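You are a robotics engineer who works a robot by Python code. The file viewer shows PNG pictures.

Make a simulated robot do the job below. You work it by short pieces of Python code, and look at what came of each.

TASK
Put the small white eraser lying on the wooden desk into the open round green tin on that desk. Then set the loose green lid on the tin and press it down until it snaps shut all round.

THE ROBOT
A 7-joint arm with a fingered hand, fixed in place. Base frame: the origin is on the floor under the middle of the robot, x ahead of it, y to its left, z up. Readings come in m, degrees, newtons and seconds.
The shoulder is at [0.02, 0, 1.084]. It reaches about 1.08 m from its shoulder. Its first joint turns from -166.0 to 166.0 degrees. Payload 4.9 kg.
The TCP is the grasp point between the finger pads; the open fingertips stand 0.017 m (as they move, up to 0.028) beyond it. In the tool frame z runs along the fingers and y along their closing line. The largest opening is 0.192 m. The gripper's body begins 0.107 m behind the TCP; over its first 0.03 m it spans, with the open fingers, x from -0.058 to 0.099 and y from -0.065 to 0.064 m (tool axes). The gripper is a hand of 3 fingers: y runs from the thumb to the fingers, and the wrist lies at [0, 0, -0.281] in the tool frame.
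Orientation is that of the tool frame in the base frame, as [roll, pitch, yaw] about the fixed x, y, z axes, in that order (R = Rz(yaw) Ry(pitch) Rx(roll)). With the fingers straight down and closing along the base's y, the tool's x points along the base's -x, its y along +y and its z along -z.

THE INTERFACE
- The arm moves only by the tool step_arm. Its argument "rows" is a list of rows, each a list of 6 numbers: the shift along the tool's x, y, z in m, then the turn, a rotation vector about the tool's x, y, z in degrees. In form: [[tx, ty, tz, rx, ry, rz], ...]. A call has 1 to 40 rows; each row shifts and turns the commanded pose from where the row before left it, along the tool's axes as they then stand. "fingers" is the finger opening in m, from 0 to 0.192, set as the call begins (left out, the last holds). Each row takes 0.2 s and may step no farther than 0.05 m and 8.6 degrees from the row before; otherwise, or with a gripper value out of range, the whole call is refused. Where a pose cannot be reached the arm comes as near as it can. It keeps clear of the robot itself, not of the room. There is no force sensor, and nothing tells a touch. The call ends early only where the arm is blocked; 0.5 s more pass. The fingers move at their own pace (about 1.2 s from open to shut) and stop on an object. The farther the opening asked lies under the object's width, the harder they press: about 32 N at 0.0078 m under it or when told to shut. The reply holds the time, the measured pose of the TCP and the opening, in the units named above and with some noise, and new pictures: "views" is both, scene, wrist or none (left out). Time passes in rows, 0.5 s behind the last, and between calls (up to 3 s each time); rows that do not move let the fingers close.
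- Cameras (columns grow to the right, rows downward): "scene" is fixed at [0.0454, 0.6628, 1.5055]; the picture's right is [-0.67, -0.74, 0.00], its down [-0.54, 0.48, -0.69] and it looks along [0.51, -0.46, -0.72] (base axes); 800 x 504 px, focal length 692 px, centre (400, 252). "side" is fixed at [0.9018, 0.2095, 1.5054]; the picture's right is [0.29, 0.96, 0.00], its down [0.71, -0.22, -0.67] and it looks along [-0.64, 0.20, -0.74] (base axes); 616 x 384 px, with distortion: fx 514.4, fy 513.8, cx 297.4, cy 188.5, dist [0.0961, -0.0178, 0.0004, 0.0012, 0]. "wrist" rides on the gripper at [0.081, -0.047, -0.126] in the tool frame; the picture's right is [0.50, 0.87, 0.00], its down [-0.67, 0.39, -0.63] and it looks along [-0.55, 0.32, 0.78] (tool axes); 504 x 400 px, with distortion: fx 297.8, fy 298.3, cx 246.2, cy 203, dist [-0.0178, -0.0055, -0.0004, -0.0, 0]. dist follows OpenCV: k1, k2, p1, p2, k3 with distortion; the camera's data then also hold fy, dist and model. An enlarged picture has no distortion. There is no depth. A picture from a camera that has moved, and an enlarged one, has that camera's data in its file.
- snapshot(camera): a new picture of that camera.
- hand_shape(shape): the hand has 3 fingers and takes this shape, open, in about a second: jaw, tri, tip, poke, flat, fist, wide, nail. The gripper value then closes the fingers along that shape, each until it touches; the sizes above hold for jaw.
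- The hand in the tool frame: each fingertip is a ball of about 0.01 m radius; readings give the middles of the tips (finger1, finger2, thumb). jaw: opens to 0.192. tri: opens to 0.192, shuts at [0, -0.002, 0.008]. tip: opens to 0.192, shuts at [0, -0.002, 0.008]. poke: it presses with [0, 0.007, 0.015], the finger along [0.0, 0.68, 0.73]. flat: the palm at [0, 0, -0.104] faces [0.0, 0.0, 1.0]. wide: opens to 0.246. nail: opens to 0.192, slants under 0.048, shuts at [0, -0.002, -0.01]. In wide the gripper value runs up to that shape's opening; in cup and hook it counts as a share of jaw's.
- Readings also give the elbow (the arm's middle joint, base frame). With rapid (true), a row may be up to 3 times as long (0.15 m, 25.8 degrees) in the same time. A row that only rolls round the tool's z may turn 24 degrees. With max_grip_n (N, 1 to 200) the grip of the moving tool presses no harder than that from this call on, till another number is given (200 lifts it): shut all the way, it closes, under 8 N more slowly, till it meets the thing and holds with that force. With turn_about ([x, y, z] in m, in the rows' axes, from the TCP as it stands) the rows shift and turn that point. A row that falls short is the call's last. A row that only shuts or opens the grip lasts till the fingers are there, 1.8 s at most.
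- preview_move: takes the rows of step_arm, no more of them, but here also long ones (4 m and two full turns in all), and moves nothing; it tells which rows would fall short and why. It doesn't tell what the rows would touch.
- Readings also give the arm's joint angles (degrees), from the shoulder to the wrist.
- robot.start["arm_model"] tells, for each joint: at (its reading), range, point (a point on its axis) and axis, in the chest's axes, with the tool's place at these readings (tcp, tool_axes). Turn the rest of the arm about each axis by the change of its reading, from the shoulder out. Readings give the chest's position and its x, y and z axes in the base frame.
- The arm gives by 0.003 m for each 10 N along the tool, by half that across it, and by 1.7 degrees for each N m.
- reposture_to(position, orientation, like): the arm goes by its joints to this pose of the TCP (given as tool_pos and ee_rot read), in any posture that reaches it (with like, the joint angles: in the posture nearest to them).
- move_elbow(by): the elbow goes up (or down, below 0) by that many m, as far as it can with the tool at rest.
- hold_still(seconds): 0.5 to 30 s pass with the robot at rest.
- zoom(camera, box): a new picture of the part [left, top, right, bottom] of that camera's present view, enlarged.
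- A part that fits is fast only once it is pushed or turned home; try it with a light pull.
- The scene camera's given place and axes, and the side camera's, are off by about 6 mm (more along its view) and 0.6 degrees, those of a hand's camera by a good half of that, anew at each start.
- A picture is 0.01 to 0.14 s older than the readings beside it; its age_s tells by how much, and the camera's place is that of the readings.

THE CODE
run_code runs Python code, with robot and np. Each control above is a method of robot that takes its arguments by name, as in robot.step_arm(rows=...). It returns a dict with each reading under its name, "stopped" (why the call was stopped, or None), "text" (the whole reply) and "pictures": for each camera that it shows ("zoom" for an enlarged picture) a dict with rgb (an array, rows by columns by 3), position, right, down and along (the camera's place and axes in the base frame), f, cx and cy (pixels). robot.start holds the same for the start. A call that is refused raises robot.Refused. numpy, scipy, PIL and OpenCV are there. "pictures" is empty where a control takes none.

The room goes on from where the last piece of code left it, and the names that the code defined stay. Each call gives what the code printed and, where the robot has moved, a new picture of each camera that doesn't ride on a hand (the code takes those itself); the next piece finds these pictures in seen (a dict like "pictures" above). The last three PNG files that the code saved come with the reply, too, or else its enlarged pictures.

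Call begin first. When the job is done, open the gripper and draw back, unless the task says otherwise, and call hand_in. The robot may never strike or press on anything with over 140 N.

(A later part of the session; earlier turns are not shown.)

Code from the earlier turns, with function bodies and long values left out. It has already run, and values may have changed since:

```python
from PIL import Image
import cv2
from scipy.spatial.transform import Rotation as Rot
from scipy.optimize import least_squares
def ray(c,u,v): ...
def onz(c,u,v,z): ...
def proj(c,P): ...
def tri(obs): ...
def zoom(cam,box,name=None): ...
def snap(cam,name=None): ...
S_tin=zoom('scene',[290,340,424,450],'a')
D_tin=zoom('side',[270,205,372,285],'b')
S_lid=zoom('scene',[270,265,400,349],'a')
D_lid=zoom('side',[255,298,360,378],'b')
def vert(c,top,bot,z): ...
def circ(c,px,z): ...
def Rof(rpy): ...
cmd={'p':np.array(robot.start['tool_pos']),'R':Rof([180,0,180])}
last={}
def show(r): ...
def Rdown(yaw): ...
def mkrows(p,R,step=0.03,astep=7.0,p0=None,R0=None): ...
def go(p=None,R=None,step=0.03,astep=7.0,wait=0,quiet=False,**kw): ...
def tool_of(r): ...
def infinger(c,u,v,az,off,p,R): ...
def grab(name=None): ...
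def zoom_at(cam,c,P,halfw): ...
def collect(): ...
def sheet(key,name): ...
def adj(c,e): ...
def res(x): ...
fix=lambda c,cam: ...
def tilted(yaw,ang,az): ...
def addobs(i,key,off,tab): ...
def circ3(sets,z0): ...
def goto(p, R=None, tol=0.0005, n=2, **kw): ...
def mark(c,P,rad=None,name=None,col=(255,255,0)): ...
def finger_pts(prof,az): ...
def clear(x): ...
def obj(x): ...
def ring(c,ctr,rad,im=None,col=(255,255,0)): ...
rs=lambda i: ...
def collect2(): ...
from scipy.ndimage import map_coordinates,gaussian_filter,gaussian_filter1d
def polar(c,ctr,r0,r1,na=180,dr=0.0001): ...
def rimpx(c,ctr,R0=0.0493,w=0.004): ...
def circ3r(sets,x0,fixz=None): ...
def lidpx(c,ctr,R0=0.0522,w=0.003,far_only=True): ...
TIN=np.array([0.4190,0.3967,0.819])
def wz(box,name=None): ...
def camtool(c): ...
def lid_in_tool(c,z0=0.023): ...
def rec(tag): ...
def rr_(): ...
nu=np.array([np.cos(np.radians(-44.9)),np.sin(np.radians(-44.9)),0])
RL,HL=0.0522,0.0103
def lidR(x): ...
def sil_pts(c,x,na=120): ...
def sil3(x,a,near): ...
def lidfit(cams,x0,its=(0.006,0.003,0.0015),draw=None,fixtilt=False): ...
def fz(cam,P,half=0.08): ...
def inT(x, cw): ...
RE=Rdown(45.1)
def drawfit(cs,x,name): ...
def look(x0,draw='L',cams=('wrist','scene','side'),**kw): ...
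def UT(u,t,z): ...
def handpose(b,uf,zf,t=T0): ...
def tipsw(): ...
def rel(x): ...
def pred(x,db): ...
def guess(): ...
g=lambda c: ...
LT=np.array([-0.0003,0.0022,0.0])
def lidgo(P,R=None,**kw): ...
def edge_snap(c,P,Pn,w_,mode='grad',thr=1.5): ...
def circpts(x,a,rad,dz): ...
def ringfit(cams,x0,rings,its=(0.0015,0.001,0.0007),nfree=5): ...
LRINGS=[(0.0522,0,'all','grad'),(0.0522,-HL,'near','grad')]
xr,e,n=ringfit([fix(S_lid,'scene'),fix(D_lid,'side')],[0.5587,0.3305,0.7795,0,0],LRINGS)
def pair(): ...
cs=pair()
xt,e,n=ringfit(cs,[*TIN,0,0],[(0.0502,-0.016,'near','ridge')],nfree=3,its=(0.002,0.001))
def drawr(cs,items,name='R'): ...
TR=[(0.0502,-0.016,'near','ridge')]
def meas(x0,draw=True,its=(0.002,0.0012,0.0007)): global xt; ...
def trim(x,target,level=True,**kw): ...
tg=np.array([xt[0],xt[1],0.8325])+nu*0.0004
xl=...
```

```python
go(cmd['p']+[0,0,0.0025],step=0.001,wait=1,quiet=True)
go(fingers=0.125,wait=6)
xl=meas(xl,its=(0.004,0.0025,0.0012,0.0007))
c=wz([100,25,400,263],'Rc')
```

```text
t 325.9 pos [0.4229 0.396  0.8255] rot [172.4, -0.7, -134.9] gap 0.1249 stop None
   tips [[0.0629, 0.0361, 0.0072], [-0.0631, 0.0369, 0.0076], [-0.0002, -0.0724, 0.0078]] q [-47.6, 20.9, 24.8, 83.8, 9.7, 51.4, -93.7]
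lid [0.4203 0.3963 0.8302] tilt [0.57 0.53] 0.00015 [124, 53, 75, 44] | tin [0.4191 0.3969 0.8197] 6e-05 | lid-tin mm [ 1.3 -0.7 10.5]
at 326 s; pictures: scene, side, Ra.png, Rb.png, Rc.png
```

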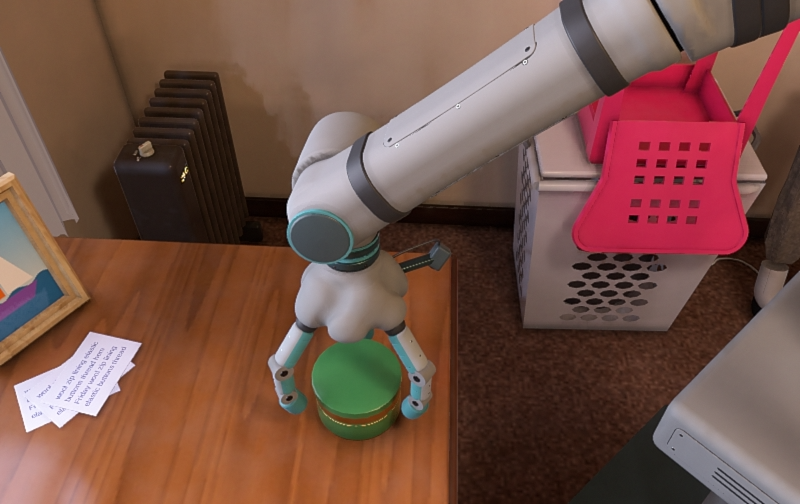

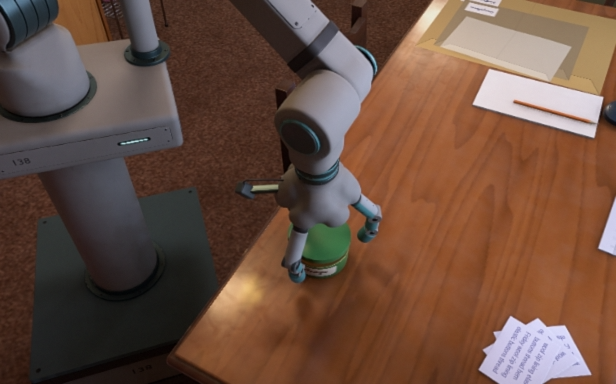

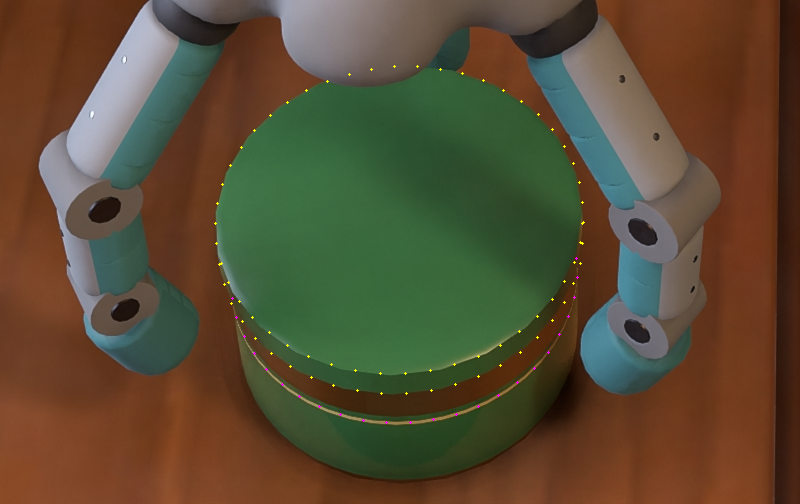

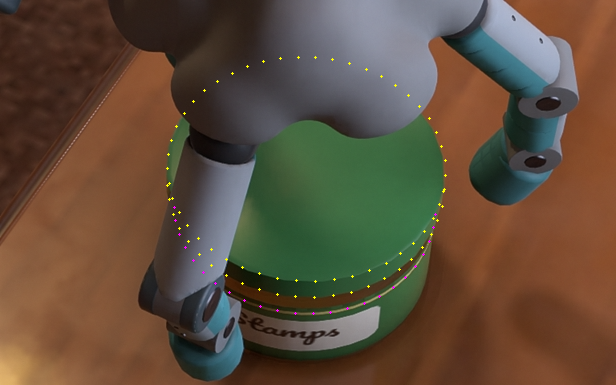

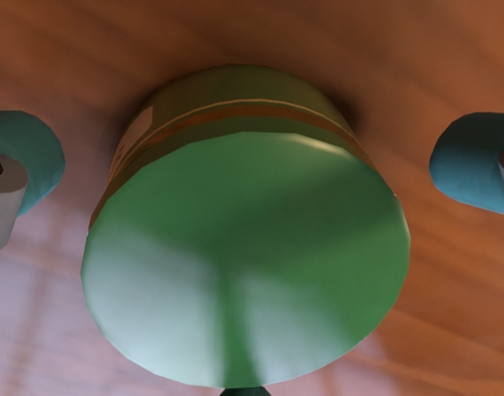

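```python
go(cmd['p']+[0,0,0.02],step=0.005,quiet=True)
go([0.4203,0.3963,0.845],RE,step=0.005,astep=2,wait=1,quiet=True)
go([0.4203,0.3963,0.8318],RE,step=0.003,fingers=0.112,wait=3)
print(tipsw())
c=wz([100,45,400,283]);print(lid_in_tool(c,0.002))
xl=meas(xl)
print('tool vs lid',np.array(last['tool_pos'])-xl[:3])
```

```text
t 329.8 pos [0.4201 0.3959 0.8319] rot [-179.9, 0.1, -134.9] gap 0.111 stop None
   tips [[0.0562, 0.0318, 0.0069], [-0.0566, 0.0334, 0.0074], [-0.0002, -0.0659, 0.0078]] q [-51.6, 18.9, 25.5, 86.3, -0.2, 49.3, -83.5]
[[-0.0137  0.5208  0.0556]
 [-0.0153  0.6336  0.0553]
 [ 0.084   0.5772  0.055 ]]
(array([-0.0009,  0.0013,  0.0017]), 0.00018, 131)
lid [0.4207 0.3957 0.8303] tilt [-1.34  0.04] 0.00015 [104, 57, 96, 42] | tin [0.4191 0.397  0.8198] 7e-05 | lid-tin mm [ 1.6 -1.2 10.6]
tool vs lid [-0.0006  0.0002  0.0016]
at 330 s; pictures: scene, side, Ra.png, Rb.png
```

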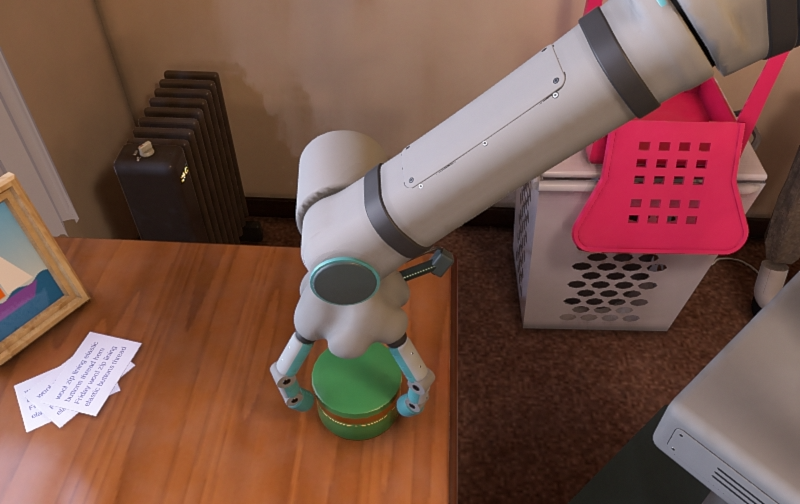

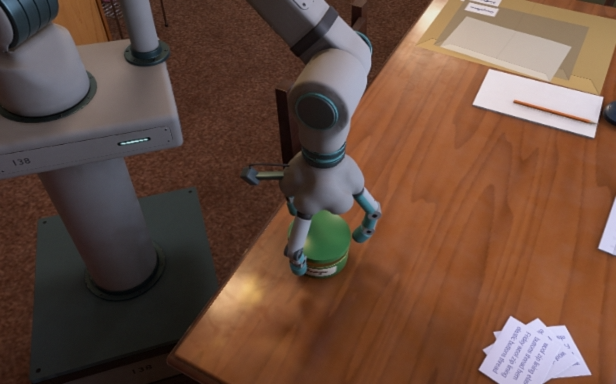

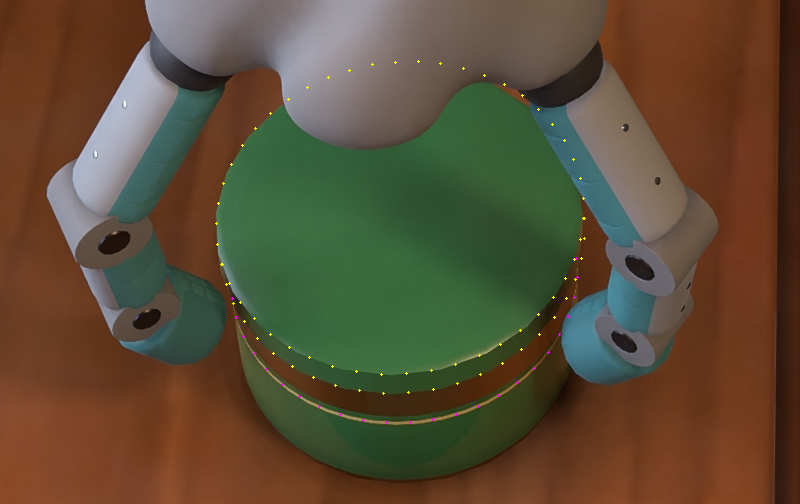

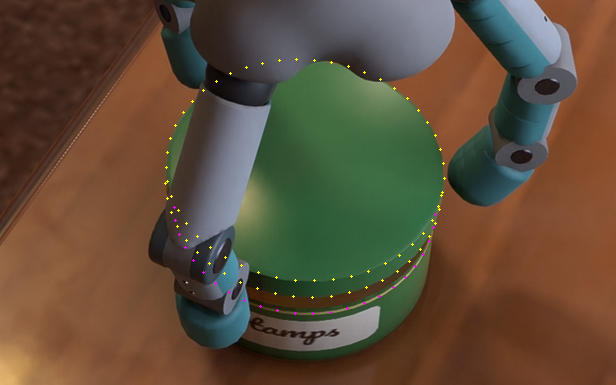

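```python
def colour(c,uv):
    im=c['rgb'].astype(float)
    return np.stack([map_coordinates(im[:,:,k],[uv[:,1],uv[:,0]],order=1,mode='nearest') for k in range(3)],1)
def isgreen(C): return (C[:,1]>C[:,0]*1.12)&(C[:,1]>C[:,2]*1.15)
def isbrown(C): return (C[:,0]>C[:,1]*1.15)&(C[:,1]>C[:,2]*1.15)
_es=edge_snap
def edge_snap(c,P,Pn,w_,mode='grad',thr=1.5):
    q,nn,ok,sc=_es(c,P,Pn,w_,mode,thr)
    A,B=colour(c,q+4*nn),colour(c,q-4*nn)
    if mode=='grad':
        ok&=(isgreen(A)&(isgreen(B)|isbrown(B)))|(isgreen(B)&isbrown(A))
    return q,nn,ok,sc
xl=meas([0.4203,0.3963,0.8302,0,0],draw=False)
go(fingers=0.094,max_grip_n=8,wait=10)
xl=meas(xl,draw=False)
go(cmd['p']+[0,0,0.003],step=0.001,wait=2)
x_=xl.copy();x_[2]+=0.0025
xl=meas(x_)
```

```text
lid [0.4207 0.3957 0.8303] tilt [-1.2   0.03] 0.00014 [75, 39, 77, 32] | tin [0.4191 0.397  0.8198] 9e-05 | lid-tin mm [ 1.6 -1.3 10.5]
t 332.8 pos [0.4201 0.3959 0.8319] rot [-179.9, 0.1, -134.9] gap 0.0997 stop None
   tips [[0.0515, 0.0296, 0.0081], [-0.0519, 0.029, 0.0073], [-0.0001, -0.0594, 0.0072]] q [-51.6, 18.9, 25.5, 86.3, -0.2, 49.3, -83.5]
lid [0.4207 0.3943 0.8306] tilt [-1.19 -0.23] 0.00015 [74, 43, 75, 35] | tin [0.4191 0.397  0.8198] 6e-05 | lid-tin mm [ 1.7 -2.7 10.8]
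t 333.9 pos [0.4183 0.3953 0.8337] rot [-179.9, 0.1, -134.9] gap 0.0997 stop None
   tips [[0.0515, 0.0296, 0.0081], [-0.0519, 0.029, 0.0073], [-0.0001, -0.0594, 0.0072]] q [-51.7, 18.4, 25.4, 86.5, -0.2, 49.6, -83.4]
lid [0.4194 0.3945 0.8342] tilt [-1.23 -0.35] 0.00015 [74, 45, 79, 35] | tin [0.4191 0.397  0.8198] 7e-05 | lid-tin mm [ 0.3 -2.5 14.5]
at 334 s; pictures: scene, side, Ra.png, Rb.png
```

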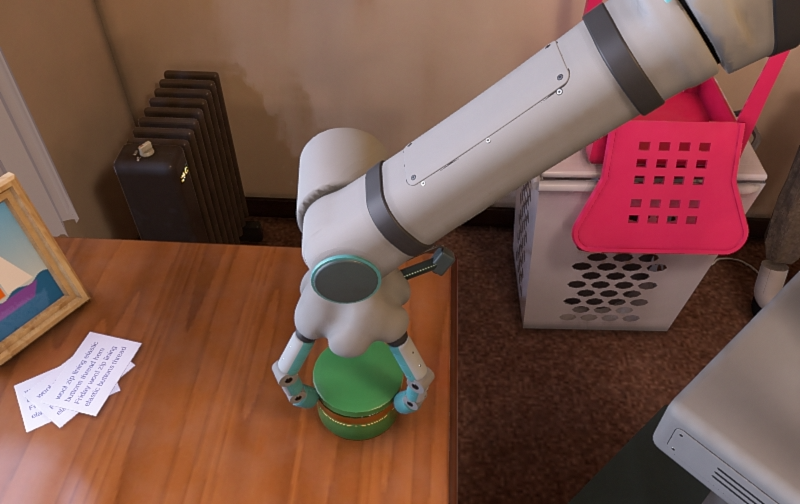

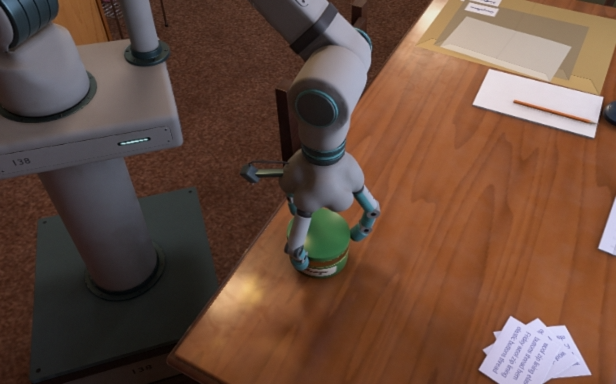

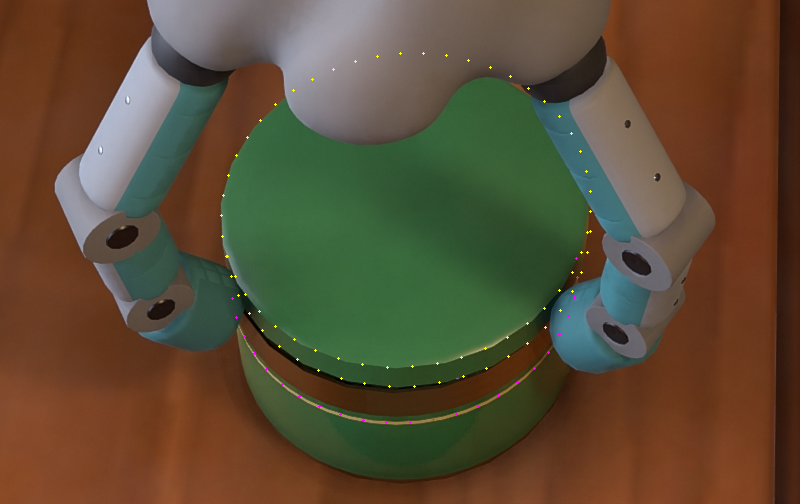

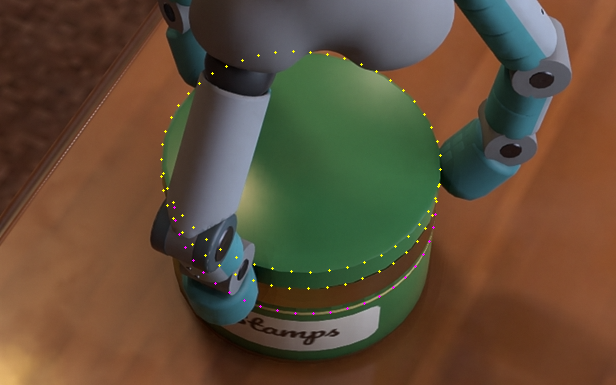

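```python
def polyr(a,ph,Rv): return Rv*np.cos(np.pi/24)/np.cos(((a-ph)%(np.pi/12))-np.pi/24)
def fit24(cams,x0,Rv=0.05250,H=HL,free_t=(),fixtilt=False,filt=True):
    best=None;x=np.array(x0,float)
    for it,w_ in enumerate((0.002,0.001,0.0007)):
        data=[]
        for ic,c in enumerate(cams):
            sh=np.zeros(3) if (best is None or ic not in free_t) else best.x[6:9]
            xx=x.copy();xx[:3]+=sh
            for dz,which in ((0,'all'),(-H,'near')):
                a=np.linspace(0,2*np.pi,288,endpoint=False)
                if which=='near':
                    d=c['position']-xx[:3];a=a[np.cos(a-np.arctan2(d[1],d[0]))>0.052/np.hypot(d[0],d[1])+0.12]
                if not len(a): continue
                q,nn,ok,sc=_es(c,circpts(xx,a,0.0523,dz),circpts(xx,a+0.01,0.0523,dz),w_,'grad',1.2)
                A,B=colour(c,q+4*nn),colour(c,q-4*nn)
                g_=lambda C:(C[:,1]>C[:,0]*1.08)&((C[:,1]>C[:,2]*1.15)|(C[:,0]>0.72*C[:,1]))
                b_=lambda C:(C[:,0]>C[:,1]*1.1)
                ok&=(g_(A)&(isgreen(B)&isgreen(A)|b_(B)))|(g_(B)&b_(A))
                if ok.sum(): data.append((ic,c,a[ok],dz,q[ok],nn[ok],sc))
        def f(y):
            r=[]
            for ic,c,a,dz,q,nn,sc in data:
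                z=y[:5].copy()
                if fixtilt: z[3:]=x0[3:]
                if ic in free_t: z[:3]+=y[6:9]
                r.append(np.einsum('ij,ij->i',proj(c,circpts(z,a,polyr(a,y[5],Rv),dz))-q,nn)/sc)
            r.append(y[6:9]*0.02)
            return np.concatenate(r)
        starts=[np.concatenate([x,[ph],np.zeros(3)]) for ph in np.radians([0,4,8,12])] if best is None else [best.x]
        best=min((least_squares(f,s0,x_scale=[.001]*3+[.02]*3+[.001]*3,loss='cauchy',f_scale=0.00015) for s0 in starts),key=lambda s:s.cost)
        x=best.x[:5].copy()
        if fixtilt: x[3:]=x0[3:]
    return x,round(float(np.median(np.abs(best.fun))),6),[len(d[2]) for d in data],best.x[6:9]
for Rv in (0.0523,0.0525,0.0527):
    x,e,n,_=fit24([fix(S_lid,'scene'),fix(D_lid,'side')],[0.5585,0.3305,0.7796,0,0],Rv=Rv);print('ref',Rv,x[:3],np.degrees(x[3:]),e,n)
cw=wz([100,45,400,283],'a');cs=pair()
x,e,n,_=fit24(cs,xl);print('fixed',x[:3],np.degrees(x[3:]),e,n)
x,e,n,_=fit24([cw],[*xl[:3],0,0]);print('wrist',x[:3],np.degrees(x[3:]),e,n)
x,e,n,sh=fit24([cw]+cs,[*xl[:3],0,0],free_t=(0,));print('all',x[:3],np.degrees(x[3:]),e,n,sh)
```

```text
ref 0.0523 [0.5585 0.3304 0.7796] [-0.4732  0.1093] 0.000102 [200, 91, 278, 51]
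ref 0.0525 [0.5584 0.3305 0.7796] [ 0.5625 -0.1276] 0.000101 [229, 75, 231, 57]
ref 0.0527 [0.5582 0.3306 0.78  ] [0.7597 0.3742] 0.000125 [234, 91, 175, 60]
fixed [0.4194 0.3945 0.8343] [-1.2792 -0.309 ] 0.000112 [157, 88, 160, 61]
wrist [0.4202 0.3961 0.8328] [ 0.1384 -0.6423] 3.4e-05 [218]
all [0.4193 0.3947 0.834 ] [ 0.0031 -0.412 ] 8.3e-05 [220, 154, 79, 127, 61] [ 0.0009  0.0013 -0.0011]
at 334 s; pictures: a.png
```

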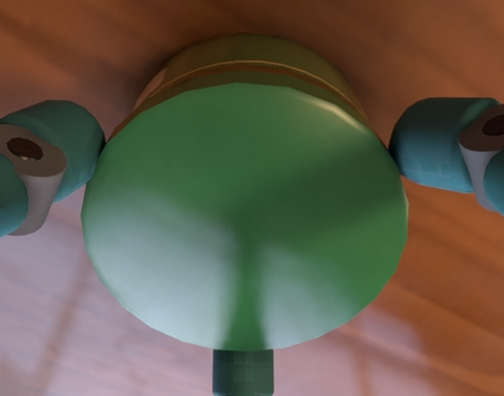

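```python
def meas2(x0,draw=True):
    global xt
    cw=wz([100,45,400,283]);cs=pair()
    x,e,n=ringfit(cs,x0,LRINGS,its=(0.003,0.0015),nfree=3)
    x,e,n,sh=fit24([cw]+cs,x,free_t=(0,))
    xt,e2,n2=ringfit(cs,xt,TR,nfree=3,its=(0.002,0.001))
    print('lid',x[:3],'tilt',np.degrees(x[3:]).round(2),e,n,'| tin',xt[:3],e2,'| lid-tin mm',((x[:3]-xt[:3])*1000).round(1))
    if draw:
        drawr(cs,[(x,LRINGS,(255,255,0)),(xt,TR,(255,0,255))]);Image.fromarray(cw['rgb']).save('Rc.png')
    return x
LT=np.array([0,0,0.001])
xl=x
tg=np.array([xt[0],xt[1],0.8330])
trim(xl,tg,step=0.001,wait=3)
xl=meas2([*tg,0,0],draw=False)
for i in range(3):
    if np.hypot(*(xl[:2]-xt[:2]))<0.0004: break
    trim(xl,[xt[0],xt[1],xl[2]],level=False,step=0.001,wait=3,quiet=True)
    xl=meas2(xl,draw=False)
xl=meas2(xl)
```

```text
t 335.2 pos [0.4205 0.3974 0.8343] rot [179.6, 0.0, -134.7] gap 0.0997 stop None
   tips [[0.0526, 0.0296, 0.0066], [-0.0519, 0.029, 0.0073], [-0.0001, -0.0594, 0.0072]] q [-51.6, 18.8, 25.3, 86.0, 0.5, 49.8, -83.9]
lid [0.4197 0.3971 0.8341] tilt [ 0.35 -0.04] 8.3e-05 [220, 152, 89, 142, 66] | tin [0.4191 0.397  0.8198] 9e-05 | lid-tin mm [ 0.6  0.1 14.3]
lid [0.419  0.3979 0.8338] tilt [0.31 0.02] 8.3e-05 [221, 1, 155, 87, 138, 60] | tin [0.4191 0.397  0.8198] 6e-05 | lid-tin mm [-0.1  0.8 14. ]
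lid [0.4186 0.3959 0.8343] tilt [ 0.31 -0.02] 8.3e-05 [215, 2, 152, 84, 138, 60] | tin [0.4191 0.397  0.8198] 7e-05 | lid-tin mm [-0.5 -1.1 14.5]
lid [0.4185 0.3974 0.8334] tilt [ 0.44 -0.02] 8.4e-05 [220, 149, 83, 136, 60] | tin [0.4191 0.397  0.8198] 7e-05 | lid-tin mm [-0.6  0.5 13.6]
lid [0.4185 0.3974 0.8334] tilt [ 0.44 -0.01] 8e-05 [217, 149, 85, 137, 60] | tin [0.419  0.3969 0.8198] 9e-05 | lid-tin mm [-0.6  0.5 13.7]
at 338 s; pictures: scene, side, Ra.png, Rb.png, Rc.png
```

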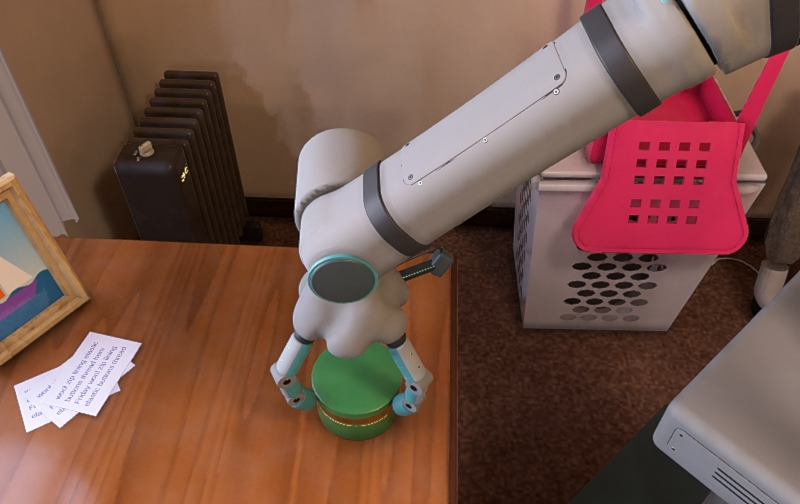

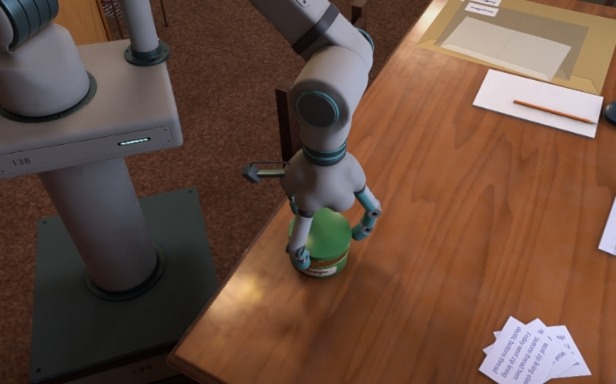

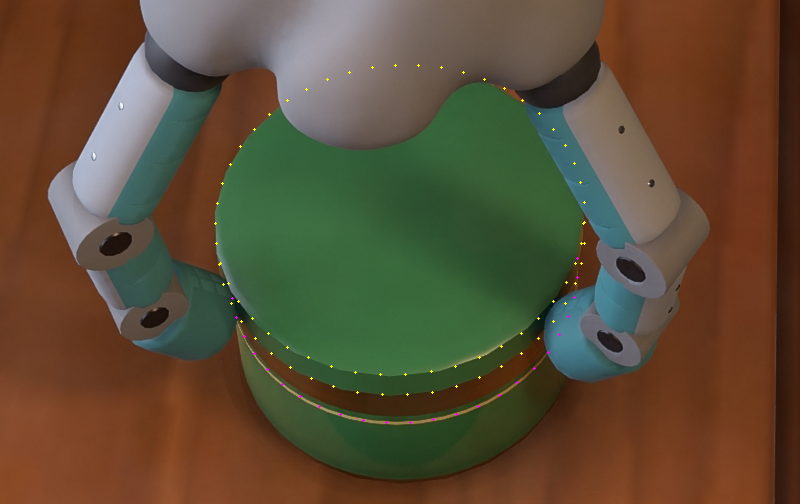

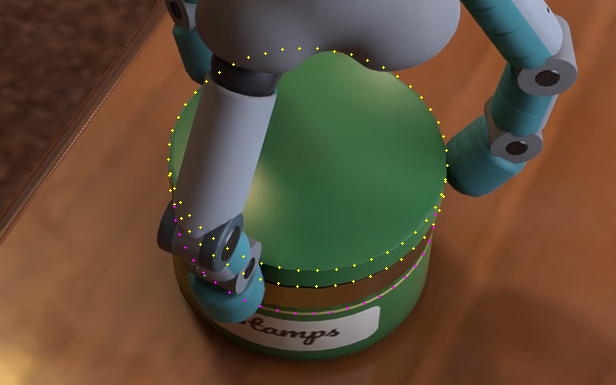

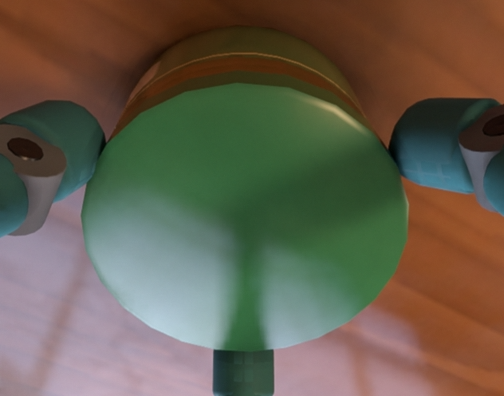

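```python
for dz in (0.0018,0.0015,0.0015,0.0015):
    e=(xt[:2]-xl[:2])*0.5
    go(cmd['p']+[e[0],e[1],-dz],step=0.001,wait=2,quiet=True)
    print(cmd['p'].round(4),last['tool_pos'],last['ee_rot'],last['finger_gap'])
    x_=xl.copy();x_[2]-=0.001
    xl=meas2(x_)
    if np.degrees(np.hypot(*xl[3:]))>2: break
```

```text
[0.4203 0.3984 0.832 ] [0.4193, 0.3984, 0.833] [179.6, 0.0, -134.7] 0.0997
lid [0.4185 0.3979 0.8321] tilt [ 0.35 -0.13] 9.3e-05 [222, 1, 151, 85, 146, 68] | tin [0.419  0.397  0.8198] 7e-05 | lid-tin mm [-0.5  0.9 12.3]
[0.4206 0.3979 0.8305] [0.419, 0.3975, 0.8308] [179.6, 0.0, -134.7] 0.0996
lid [0.4196 0.3971 0.8305] tilt [0.42 0.13] 8.5e-05 [219, 153, 82, 118, 64] | tin [0.4191 0.3969 0.8197] 8e-05 | lid-tin mm [ 0.6  0.2 10.8]
[0.4203 0.3978 0.829 ] [0.4199, 0.3979, 0.8297] [179.6, 0.0, -134.8] 0.0995
lid [0.4198 0.3974 0.8301] tilt [-0.02  0.08] 8.2e-05 [215, 159, 81, 124, 61] | tin [0.4191 0.397  0.8198] 7e-05 | lid-tin mm [ 0.6  0.3 10.3]
[0.42   0.3976 0.8275] [0.4208, 0.3977, 0.829] [179.7, -0.3, -134.9] 0.0995
lid [0.4194 0.3976 0.8301] tilt [-0.14 -0.01] 8.4e-05 [215, 157, 86, 131, 62] | tin [0.419  0.3971 0.8198] 7e-05 | lid-tin mm [ 0.4  0.4 10.3]
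at 342 s; pictures: scene, side, Ra.png, Rb.png, Rc.png
```

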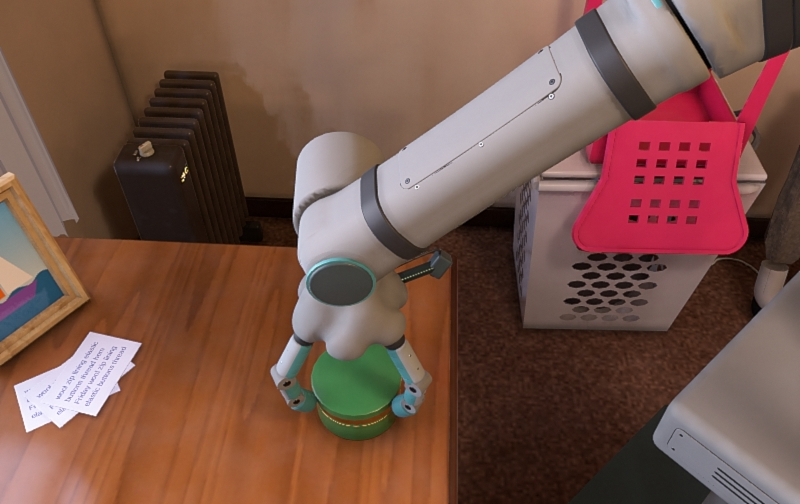

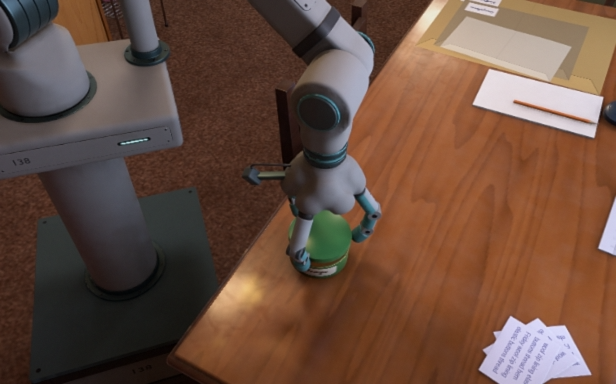

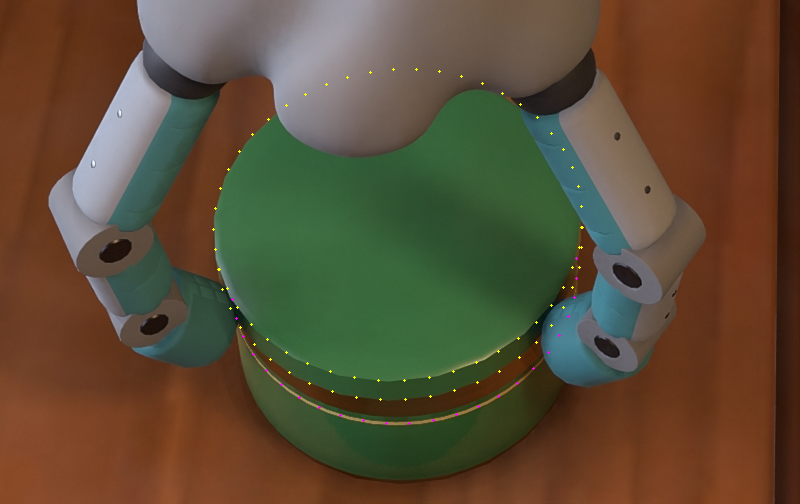

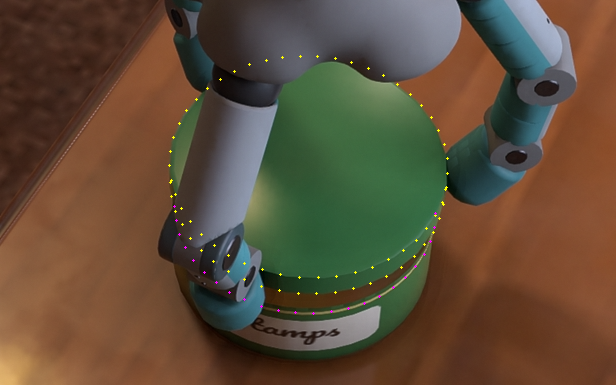

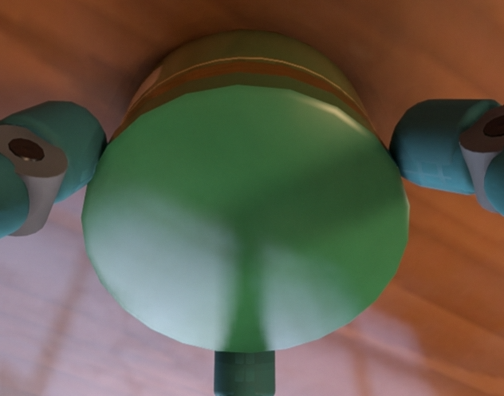

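```python
go(cmd['p']+[0,0,0.0012],step=0.001,wait=1,quiet=True)
go(fingers=0.122,wait=6,quiet=True)
go([0.4192,0.3972,0.865],RE,step=0.006,wait=2)
xl=meas2(xl)
```

```text
t 346.5 pos [0.4187 0.3976 0.8668] rot [179.6, 0.1, -134.8] gap 0.1217 stop None
   tips [[0.0617, 0.0347, 0.0087], [-0.0611, 0.0346, 0.0087], [-0.0003, -0.072, 0.0081]] q [-51.7, 16.3, 24.1, 86.6, 0.4, 52.8, -83.7]
lid [0.419  0.3979 0.8301] tilt [0.35 0.3 ] 8.7e-05 [254, 2, 242, 77, 74, 70] | tin [0.419  0.3972 0.8198] 8e-05 | lid-tin mm [ 0.   0.7 10.3]
at 347 s; pictures: scene, side, Ra.png, Rb.png, Rc.png
```

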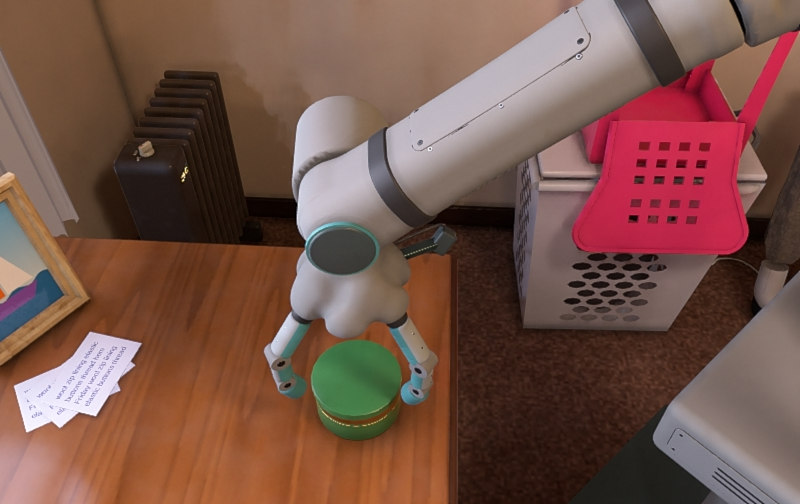

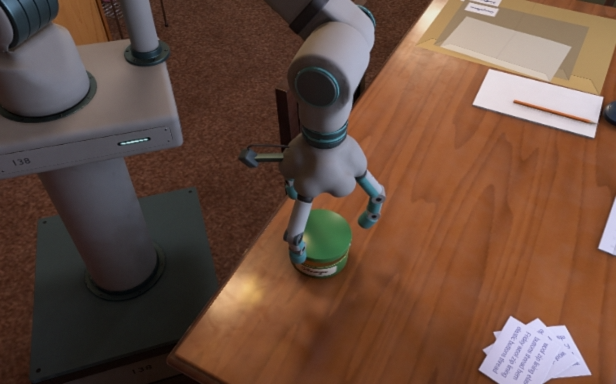

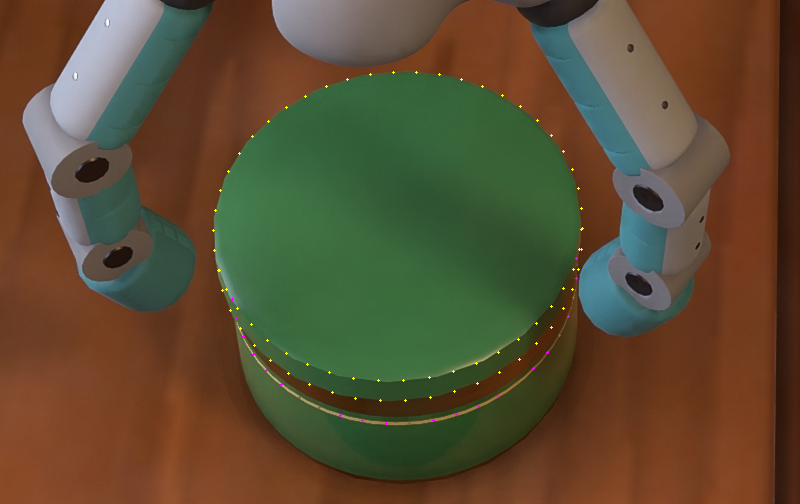

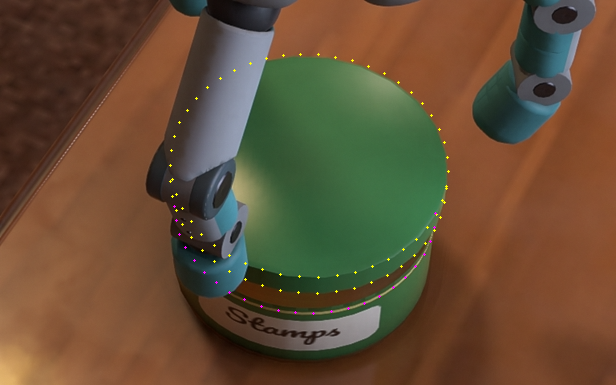

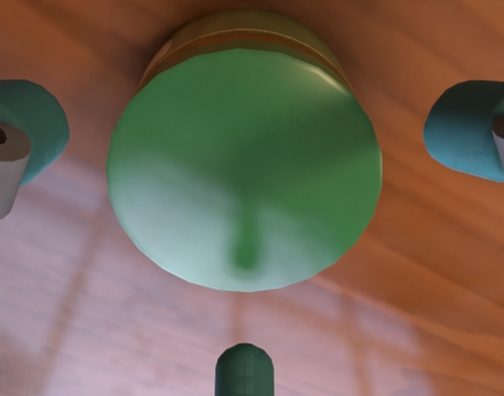

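```python
PC=[0.4192,0.3968]
go([*PC,0.865],RE,fingers=0.060,max_grip_n=30,wait=6,quiet=True)
go([*PC,0.852],RE,step=0.003,wait=1)
def press(z,draw=True):
    global xl
    go([*PC,z],step=0.001,wait=2,quiet=True)
    print('cmd',z,last['tool_pos'],last['ee_rot'],'F~%.0f N'%((last['tool_pos'][2]-z)/0.0003),rr_(),last['stopped'])
    cs=pair()
    best=None
    for dz in (0,-0.002,-0.004,-0.006,-0.008):
        x0=xl.copy();x0[2]+=dz;x0[3:]=0
        try: x,e,n=ringfit(cs,x0,LRINGS,its=(0.002,0.001,0.0007))
        except Exception: continue
        if best is None or sum(n)>sum(best[2]): best=(x,e,n)
    xl=best[0]
    print('   lid-tin mm',((xl[:3]-xt[:3])*1000).round(1),'tilt',np.degrees(xl[3:]).round(1),best[1:])
    if draw: drawr(cs,[(xl,LRINGS,(255,255,0)),(xt,TR,(255,0,255))])
for z in (0.848,0.845,0.842,0.840):
    press(z)
    if last['stopped'] or np.degrees(np.hypot(*xl[3:]))>3: break
```

```text
t 350.5 pos [0.4175 0.3967 0.851 ] rot [179.7, 0.1, -134.8] gap 0.0596 stop None
   tips [[0.0339, 0.0198, 0.0071], [-0.0344, 0.0184, 0.0069], [0.0, -0.0391, 0.0085]] q [-51.6, 17.1, 24.8, 86.7, 0.4, 51.3, -83.8]
cmd 0.848 [0.4185, 0.3973, 0.849] [179.9, 0.1, -134.8] F~3 N (np.float64(0.039), np.float64(0.0068)) None
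   lid-tin mm [ 0.7  1.2 10.3] tilt [-1.  -0.2] (0.00015, [56, 43, 85, 32])
cmd 0.845 [0.4186, 0.3974, 0.8494] [179.9, 0.1, -134.9] F~15 N (np.float64(0.0392), np.float64(0.0081)) None
   lid-tin mm [ 0.7  1.3 10.3] tilt [-1.1 -0.1] (0.00015, [56, 44, 84, 32])
cmd 0.842 [0.4187, 0.3978, 0.8491] [179.9, -0.1, -135.0] F~24 N (np.float64(0.0399), np.float64(0.0074)) None
   lid-tin mm [ 0.8  1.4 10.3] tilt [-1.  -0.2] (0.00015, [56, 44, 86, 34])
cmd 0.84 [0.4199, 0.3982, 0.8497] [179.6, 0.1, -134.9] F~32 N (np.float64(0.0401), np.float64(0.0079)) None
   lid-tin mm [ 1.   1.4 10.3] tilt [-1.  -0.1] (0.00015, [57, 43, 87, 34])
at 356 s; pictures: scene, side, Ra.png, Rb.png
```

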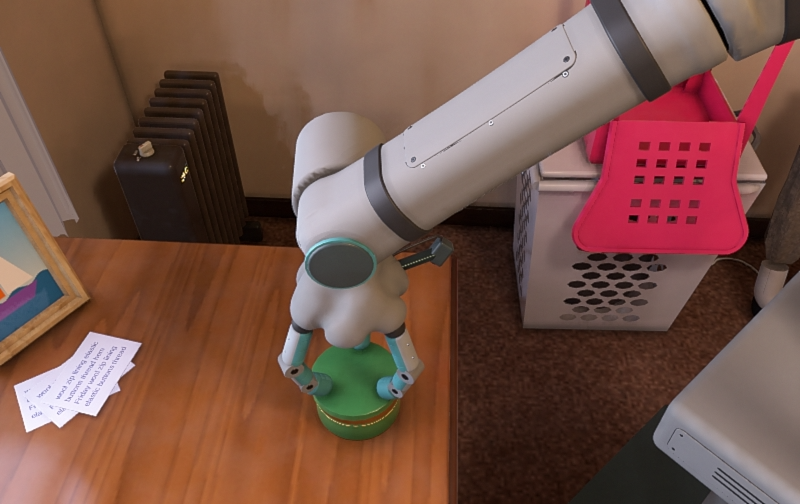

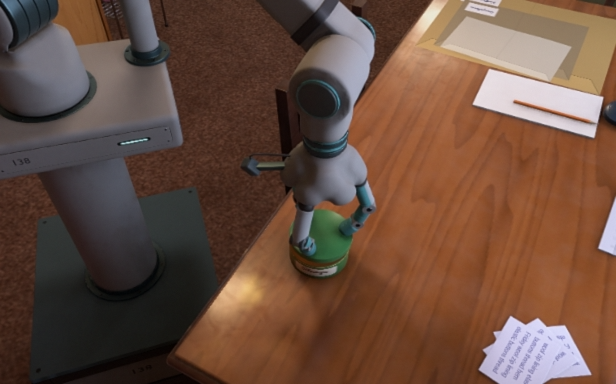

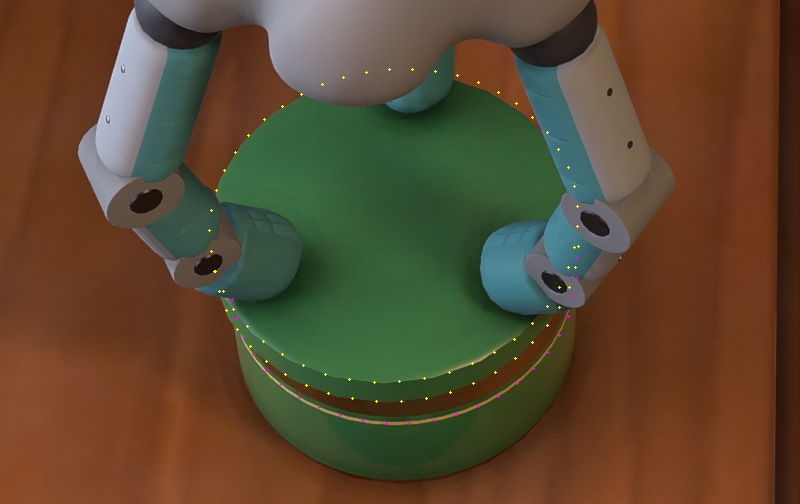

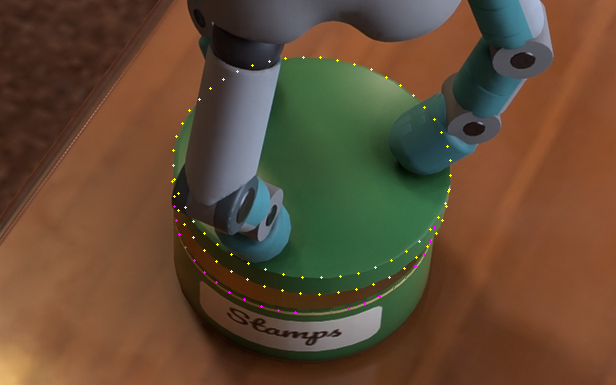

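```python
def meas3(draw=True):
    global xl,xt
    cs=pair();best=None
    for dz in (0,-0.002,-0.004,-0.006,-0.008):
        x0=xl.copy();x0[2]+=dz;x0[3:]=0
        try: x,e,n=ringfit(cs,x0,LRINGS,its=(0.002,0.001,0.0007),nfree=3)
        except Exception: continue
        if best is None or sum(n)>sum(best[2]): best=(x,e,n)
    xl=best[0]
    xt,e2,n2=ringfit(cs,xt,TR,nfree=3,its=(0.002,0.001))
    print('   lid-tin mm',((xl[:3]-xt[:3])*1000).round(2),best[1:],'tin',xt[:3],'tcp',last['tool_pos'],'cmd',cmd['p'])
    if draw: drawr(cs,[(xl,LRINGS,(255,255,0)),(xt,TR,(255,0,255))])
    return cs
go([*PC,0.8475],step=0.002,wait=2,quiet=True)
meas3(False)
for i in range(5):
    e=xt[:2]-xl[:2]
    if np.hypot(*e)<0.00025 or xl[2]-xt[2]<0.009: break
    go(cmd['p']+[*(0.7*e),0],step=0.0005,wait=2,quiet=True)
    meas3()
```

```text
lid-tin mm [ 0.43  1.59 10.42] (0.00015, [64, 45, 68, 33]) tin [0.4193 0.3972 0.8196] tcp [0.4184, 0.3975, 0.8511] cmd [0.4192 0.3968 0.8475]
   lid-tin mm [-0.03  1.02 10.4 ] (0.00015, [63, 43, 69, 32]) tin [0.4189 0.3967 0.8196] tcp [0.4195, 0.3966, 0.8497] cmd [0.4189 0.3957 0.8475]
   lid-tin mm [ 0.    0.51 10.41] (0.00016, [65, 44, 66, 34]) tin [0.4189 0.3966 0.8196] tcp [0.4195, 0.3953, 0.8496] cmd [0.4189 0.395  0.8475]
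   lid-tin mm [ 0.06  0.12 10.4 ] (0.00017, [65, 49, 69, 33]) tin [0.4189 0.3963 0.8196] tcp [0.4196, 0.3949, 0.8497] cmd [0.4189 0.3946 0.8475]
at 360 s; pictures: scene, side, Ra.png, Rb.png
```

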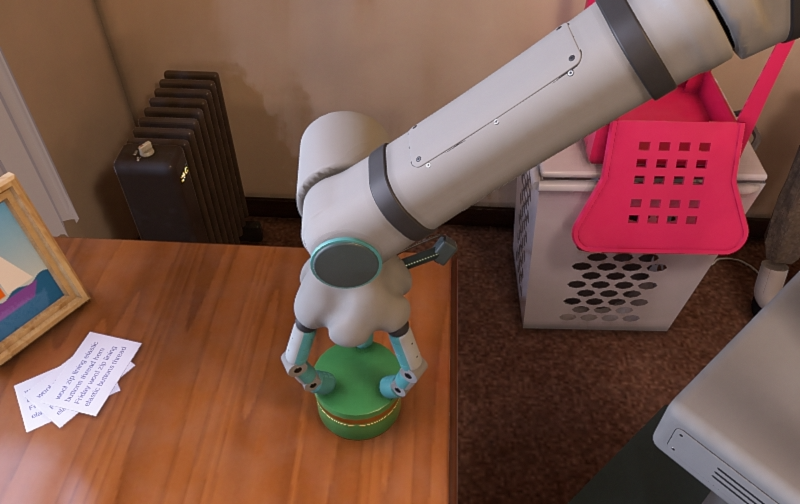

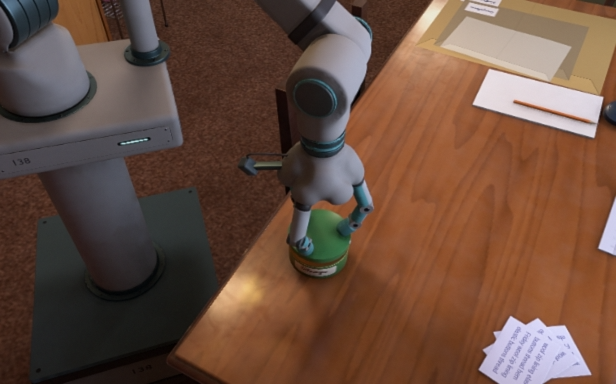

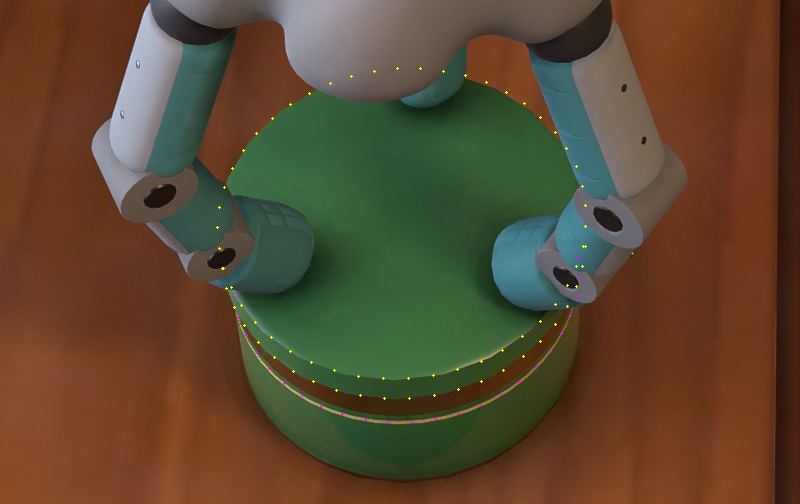

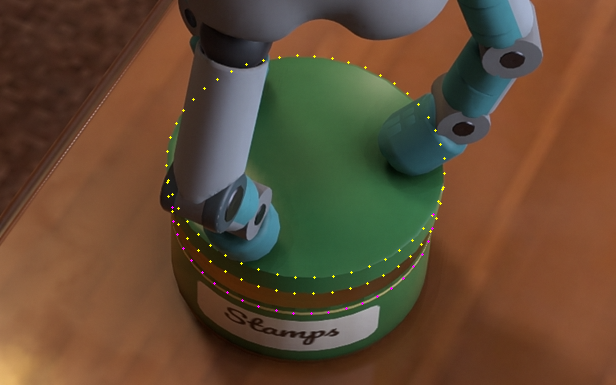

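```python
for z in (0.845,0.842,0.839,0.836,0.834):
    r=go([cmd['p'][0],cmd['p'][1],z],step=0.001,wait=2,quiet=True)
    print('F~%.0f N'%((last['tool_pos'][2]-z)/0.0003),last['ee_rot'],rr_(),last['stopped'])
    meas3()
    if r['stopped'] or np.hypot(*(xt[:2]-xl[:2]))>0.0012 or xl[2]-xt[2]<0.008: break
```

```text
F~15 N [-180.0, -0.1, -134.8] (np.float64(0.04), np.float64(0.0077)) None
   lid-tin mm [ 0.1   0.18 10.38] (0.00016, [62, 45, 69, 31]) tin [0.4191 0.3966 0.8196] tcp [0.4199, 0.3954, 0.8496] cmd [0.4189 0.3946 0.845 ]
F~24 N [179.8, 0.2, -134.8] (np.float64(0.0401), np.float64(0.0068)) None
   lid-tin mm [ 0.11  0.2  10.37] (0.00016, [65, 46, 69, 31]) tin [0.4191 0.3966 0.8196] tcp [0.4197, 0.3953, 0.8493] cmd [0.4189 0.3946 0.842 ]
F~35 N [179.9, 0.2, -134.7] (np.float64(0.0396), np.float64(0.0079)) None
   lid-tin mm [ 0.16  0.26 10.38] (0.00016, [64, 44, 69, 32]) tin [0.4191 0.3967 0.8196] tcp [0.4201, 0.3951, 0.8496] cmd [0.4189 0.3946 0.839 ]
F~44 N [179.5, 0.2, -134.6] (np.float64(0.0401), np.float64(0.0075)) None
   lid-tin mm [ 0.18  0.27 10.36] (0.00016, [65, 43, 68, 33]) tin [0.4192 0.3967 0.8196] tcp [0.4199, 0.3954, 0.8493] cmd [0.4189 0.3946 0.836 ]
F~52 N [179.9, 0.3, -134.8] (np.float64(0.0399), np.float64(0.0081)) None
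   lid-tin mm [ 0.21  0.29 10.34] (0.00016, [64, 43, 75, 33]) tin [0.4192 0.3968 0.8196] tcp [0.4196, 0.3952, 0.8497] cmd [0.4189 0.3946 0.834 ]
at 366 s; pictures: scene, side, Ra.png, Rb.png
```

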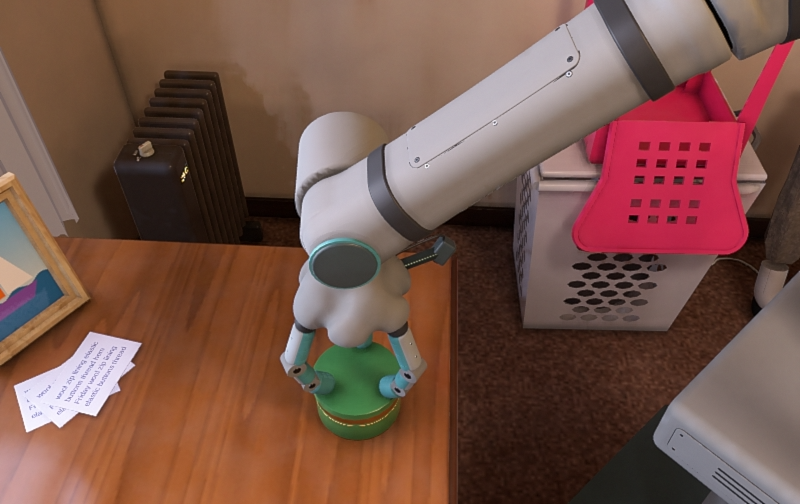

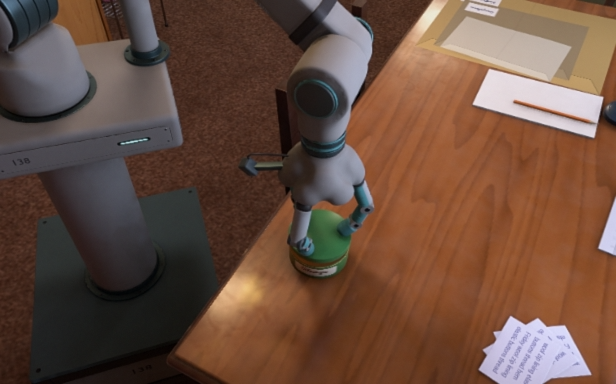

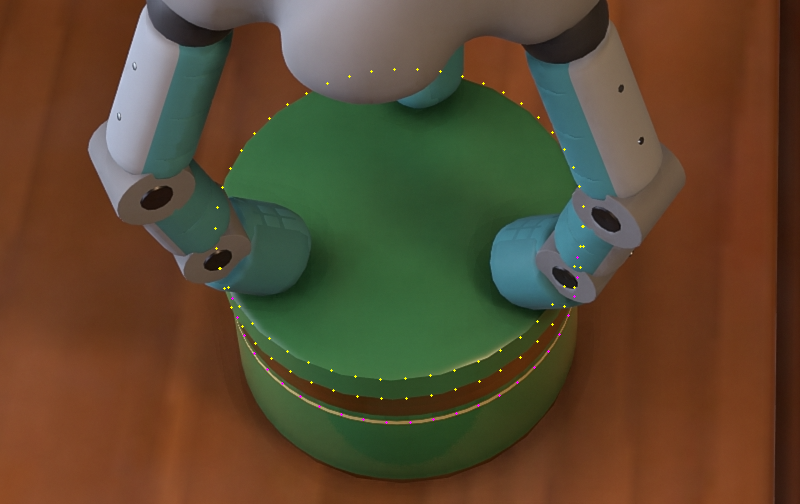

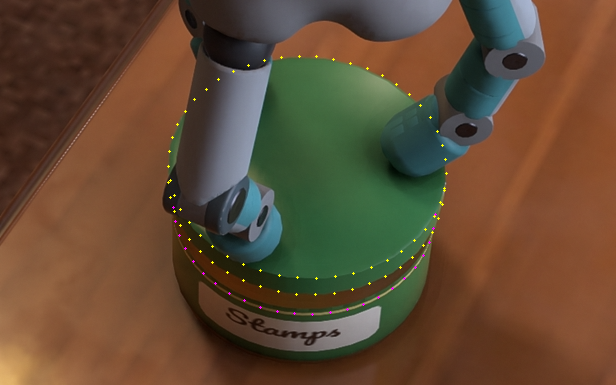

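```python
RB=cmd['R'];CP=np.array([0,0,0.019]);PB=cmd['p']+RB.apply(CP)
def lean(az,ang,dz=0,dxy=(0,0),**kw):
    d=np.array([np.cos(np.radians(az)),np.sin(np.radians(az)),0])
    R=Rot.from_rotvec(np.cross([0,0,1],d)*np.radians(ang))*RB   # lowers the side toward az
    r=go(PB+[dxy[0],dxy[1],dz]-R.apply(CP),R,step=0.001,astep=0.35,wait=2,quiet=True,**kw)
    print('az',az,'ang',ang,'F~%.0f N'%((last['tool_pos'][2]-cmd['p'][2])/0.0003),last['ee_rot'],np.array(last['fingertips'])[:,2],r['stopped'])
    return r
t0=xt.copy()
for ang in (0.7,1.4,2.1,2.8,3.5):
    r=lean(-44.9,ang);meas3()
    if r['stopped'] or np.hypot(*(xt[:2]-xl[:2]))>0.001 or xl[2]-xt[2]<0.0095 or np.hypot(*(xt[:2]-t0[:2]))>0.001: break
```

```text
az -44.9 ang 0.7 F~54 N [179.7, -0.2, -134.7] [0.0084 0.0075 0.0085] None
   lid-tin mm [ 0.22  0.29 10.33] (0.00018, [64, 43, 77, 32]) tin [0.4193 0.3968 0.8196] tcp [0.42, 0.3951, 0.8501] cmd [0.4191 0.3945 0.834 ]
az -44.9 ang 1.4 F~53 N [179.3, 0.1, -134.9] [0.0072 0.007  0.0071] None
   lid-tin mm [ 0.26  0.28 10.3 ] (0.00019, [65, 45, 75, 31]) tin [0.4194 0.3969 0.8196] tcp [0.4201, 0.3954, 0.8498] cmd [0.4192 0.3943 0.834 ]
az -44.9 ang 2.1 F~51 N [179.5, 0.3, -135.2] [0.0069 0.0077 0.0071] None
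   lid-tin mm [ 0.36  0.4  10.36] (0.00017, [67, 43, 71, 33]) tin [0.4197 0.3971 0.8196] tcp [0.4213, 0.3966, 0.8493] cmd [0.4194 0.3941 0.834 ]
az -44.9 ang 2.8 F~52 N [178.8, 0.3, -135.1] [0.0089 0.0079 0.0071] None
   lid-tin mm [ 0.35  0.38 10.35] (0.00017, [67, 44, 65, 33]) tin [0.4197 0.3971 0.8196] tcp [0.4216, 0.3965, 0.8497] cmd [0.4196 0.394  0.834 ]
az -44.9 ang 3.5 F~52 N [178.6, 0.4, -135.2] [0.0083 0.0063 0.0072] None
   lid-tin mm [ 0.35  0.3  10.25] (0.00018, [68, 44, 71, 29]) tin [0.4198 0.3971 0.8196] tcp [0.4222, 0.3954, 0.8497] cmd [0.4197 0.3938 0.834 ]
at 373 s; pictures: scene, side, Ra.png, Rb.png
```

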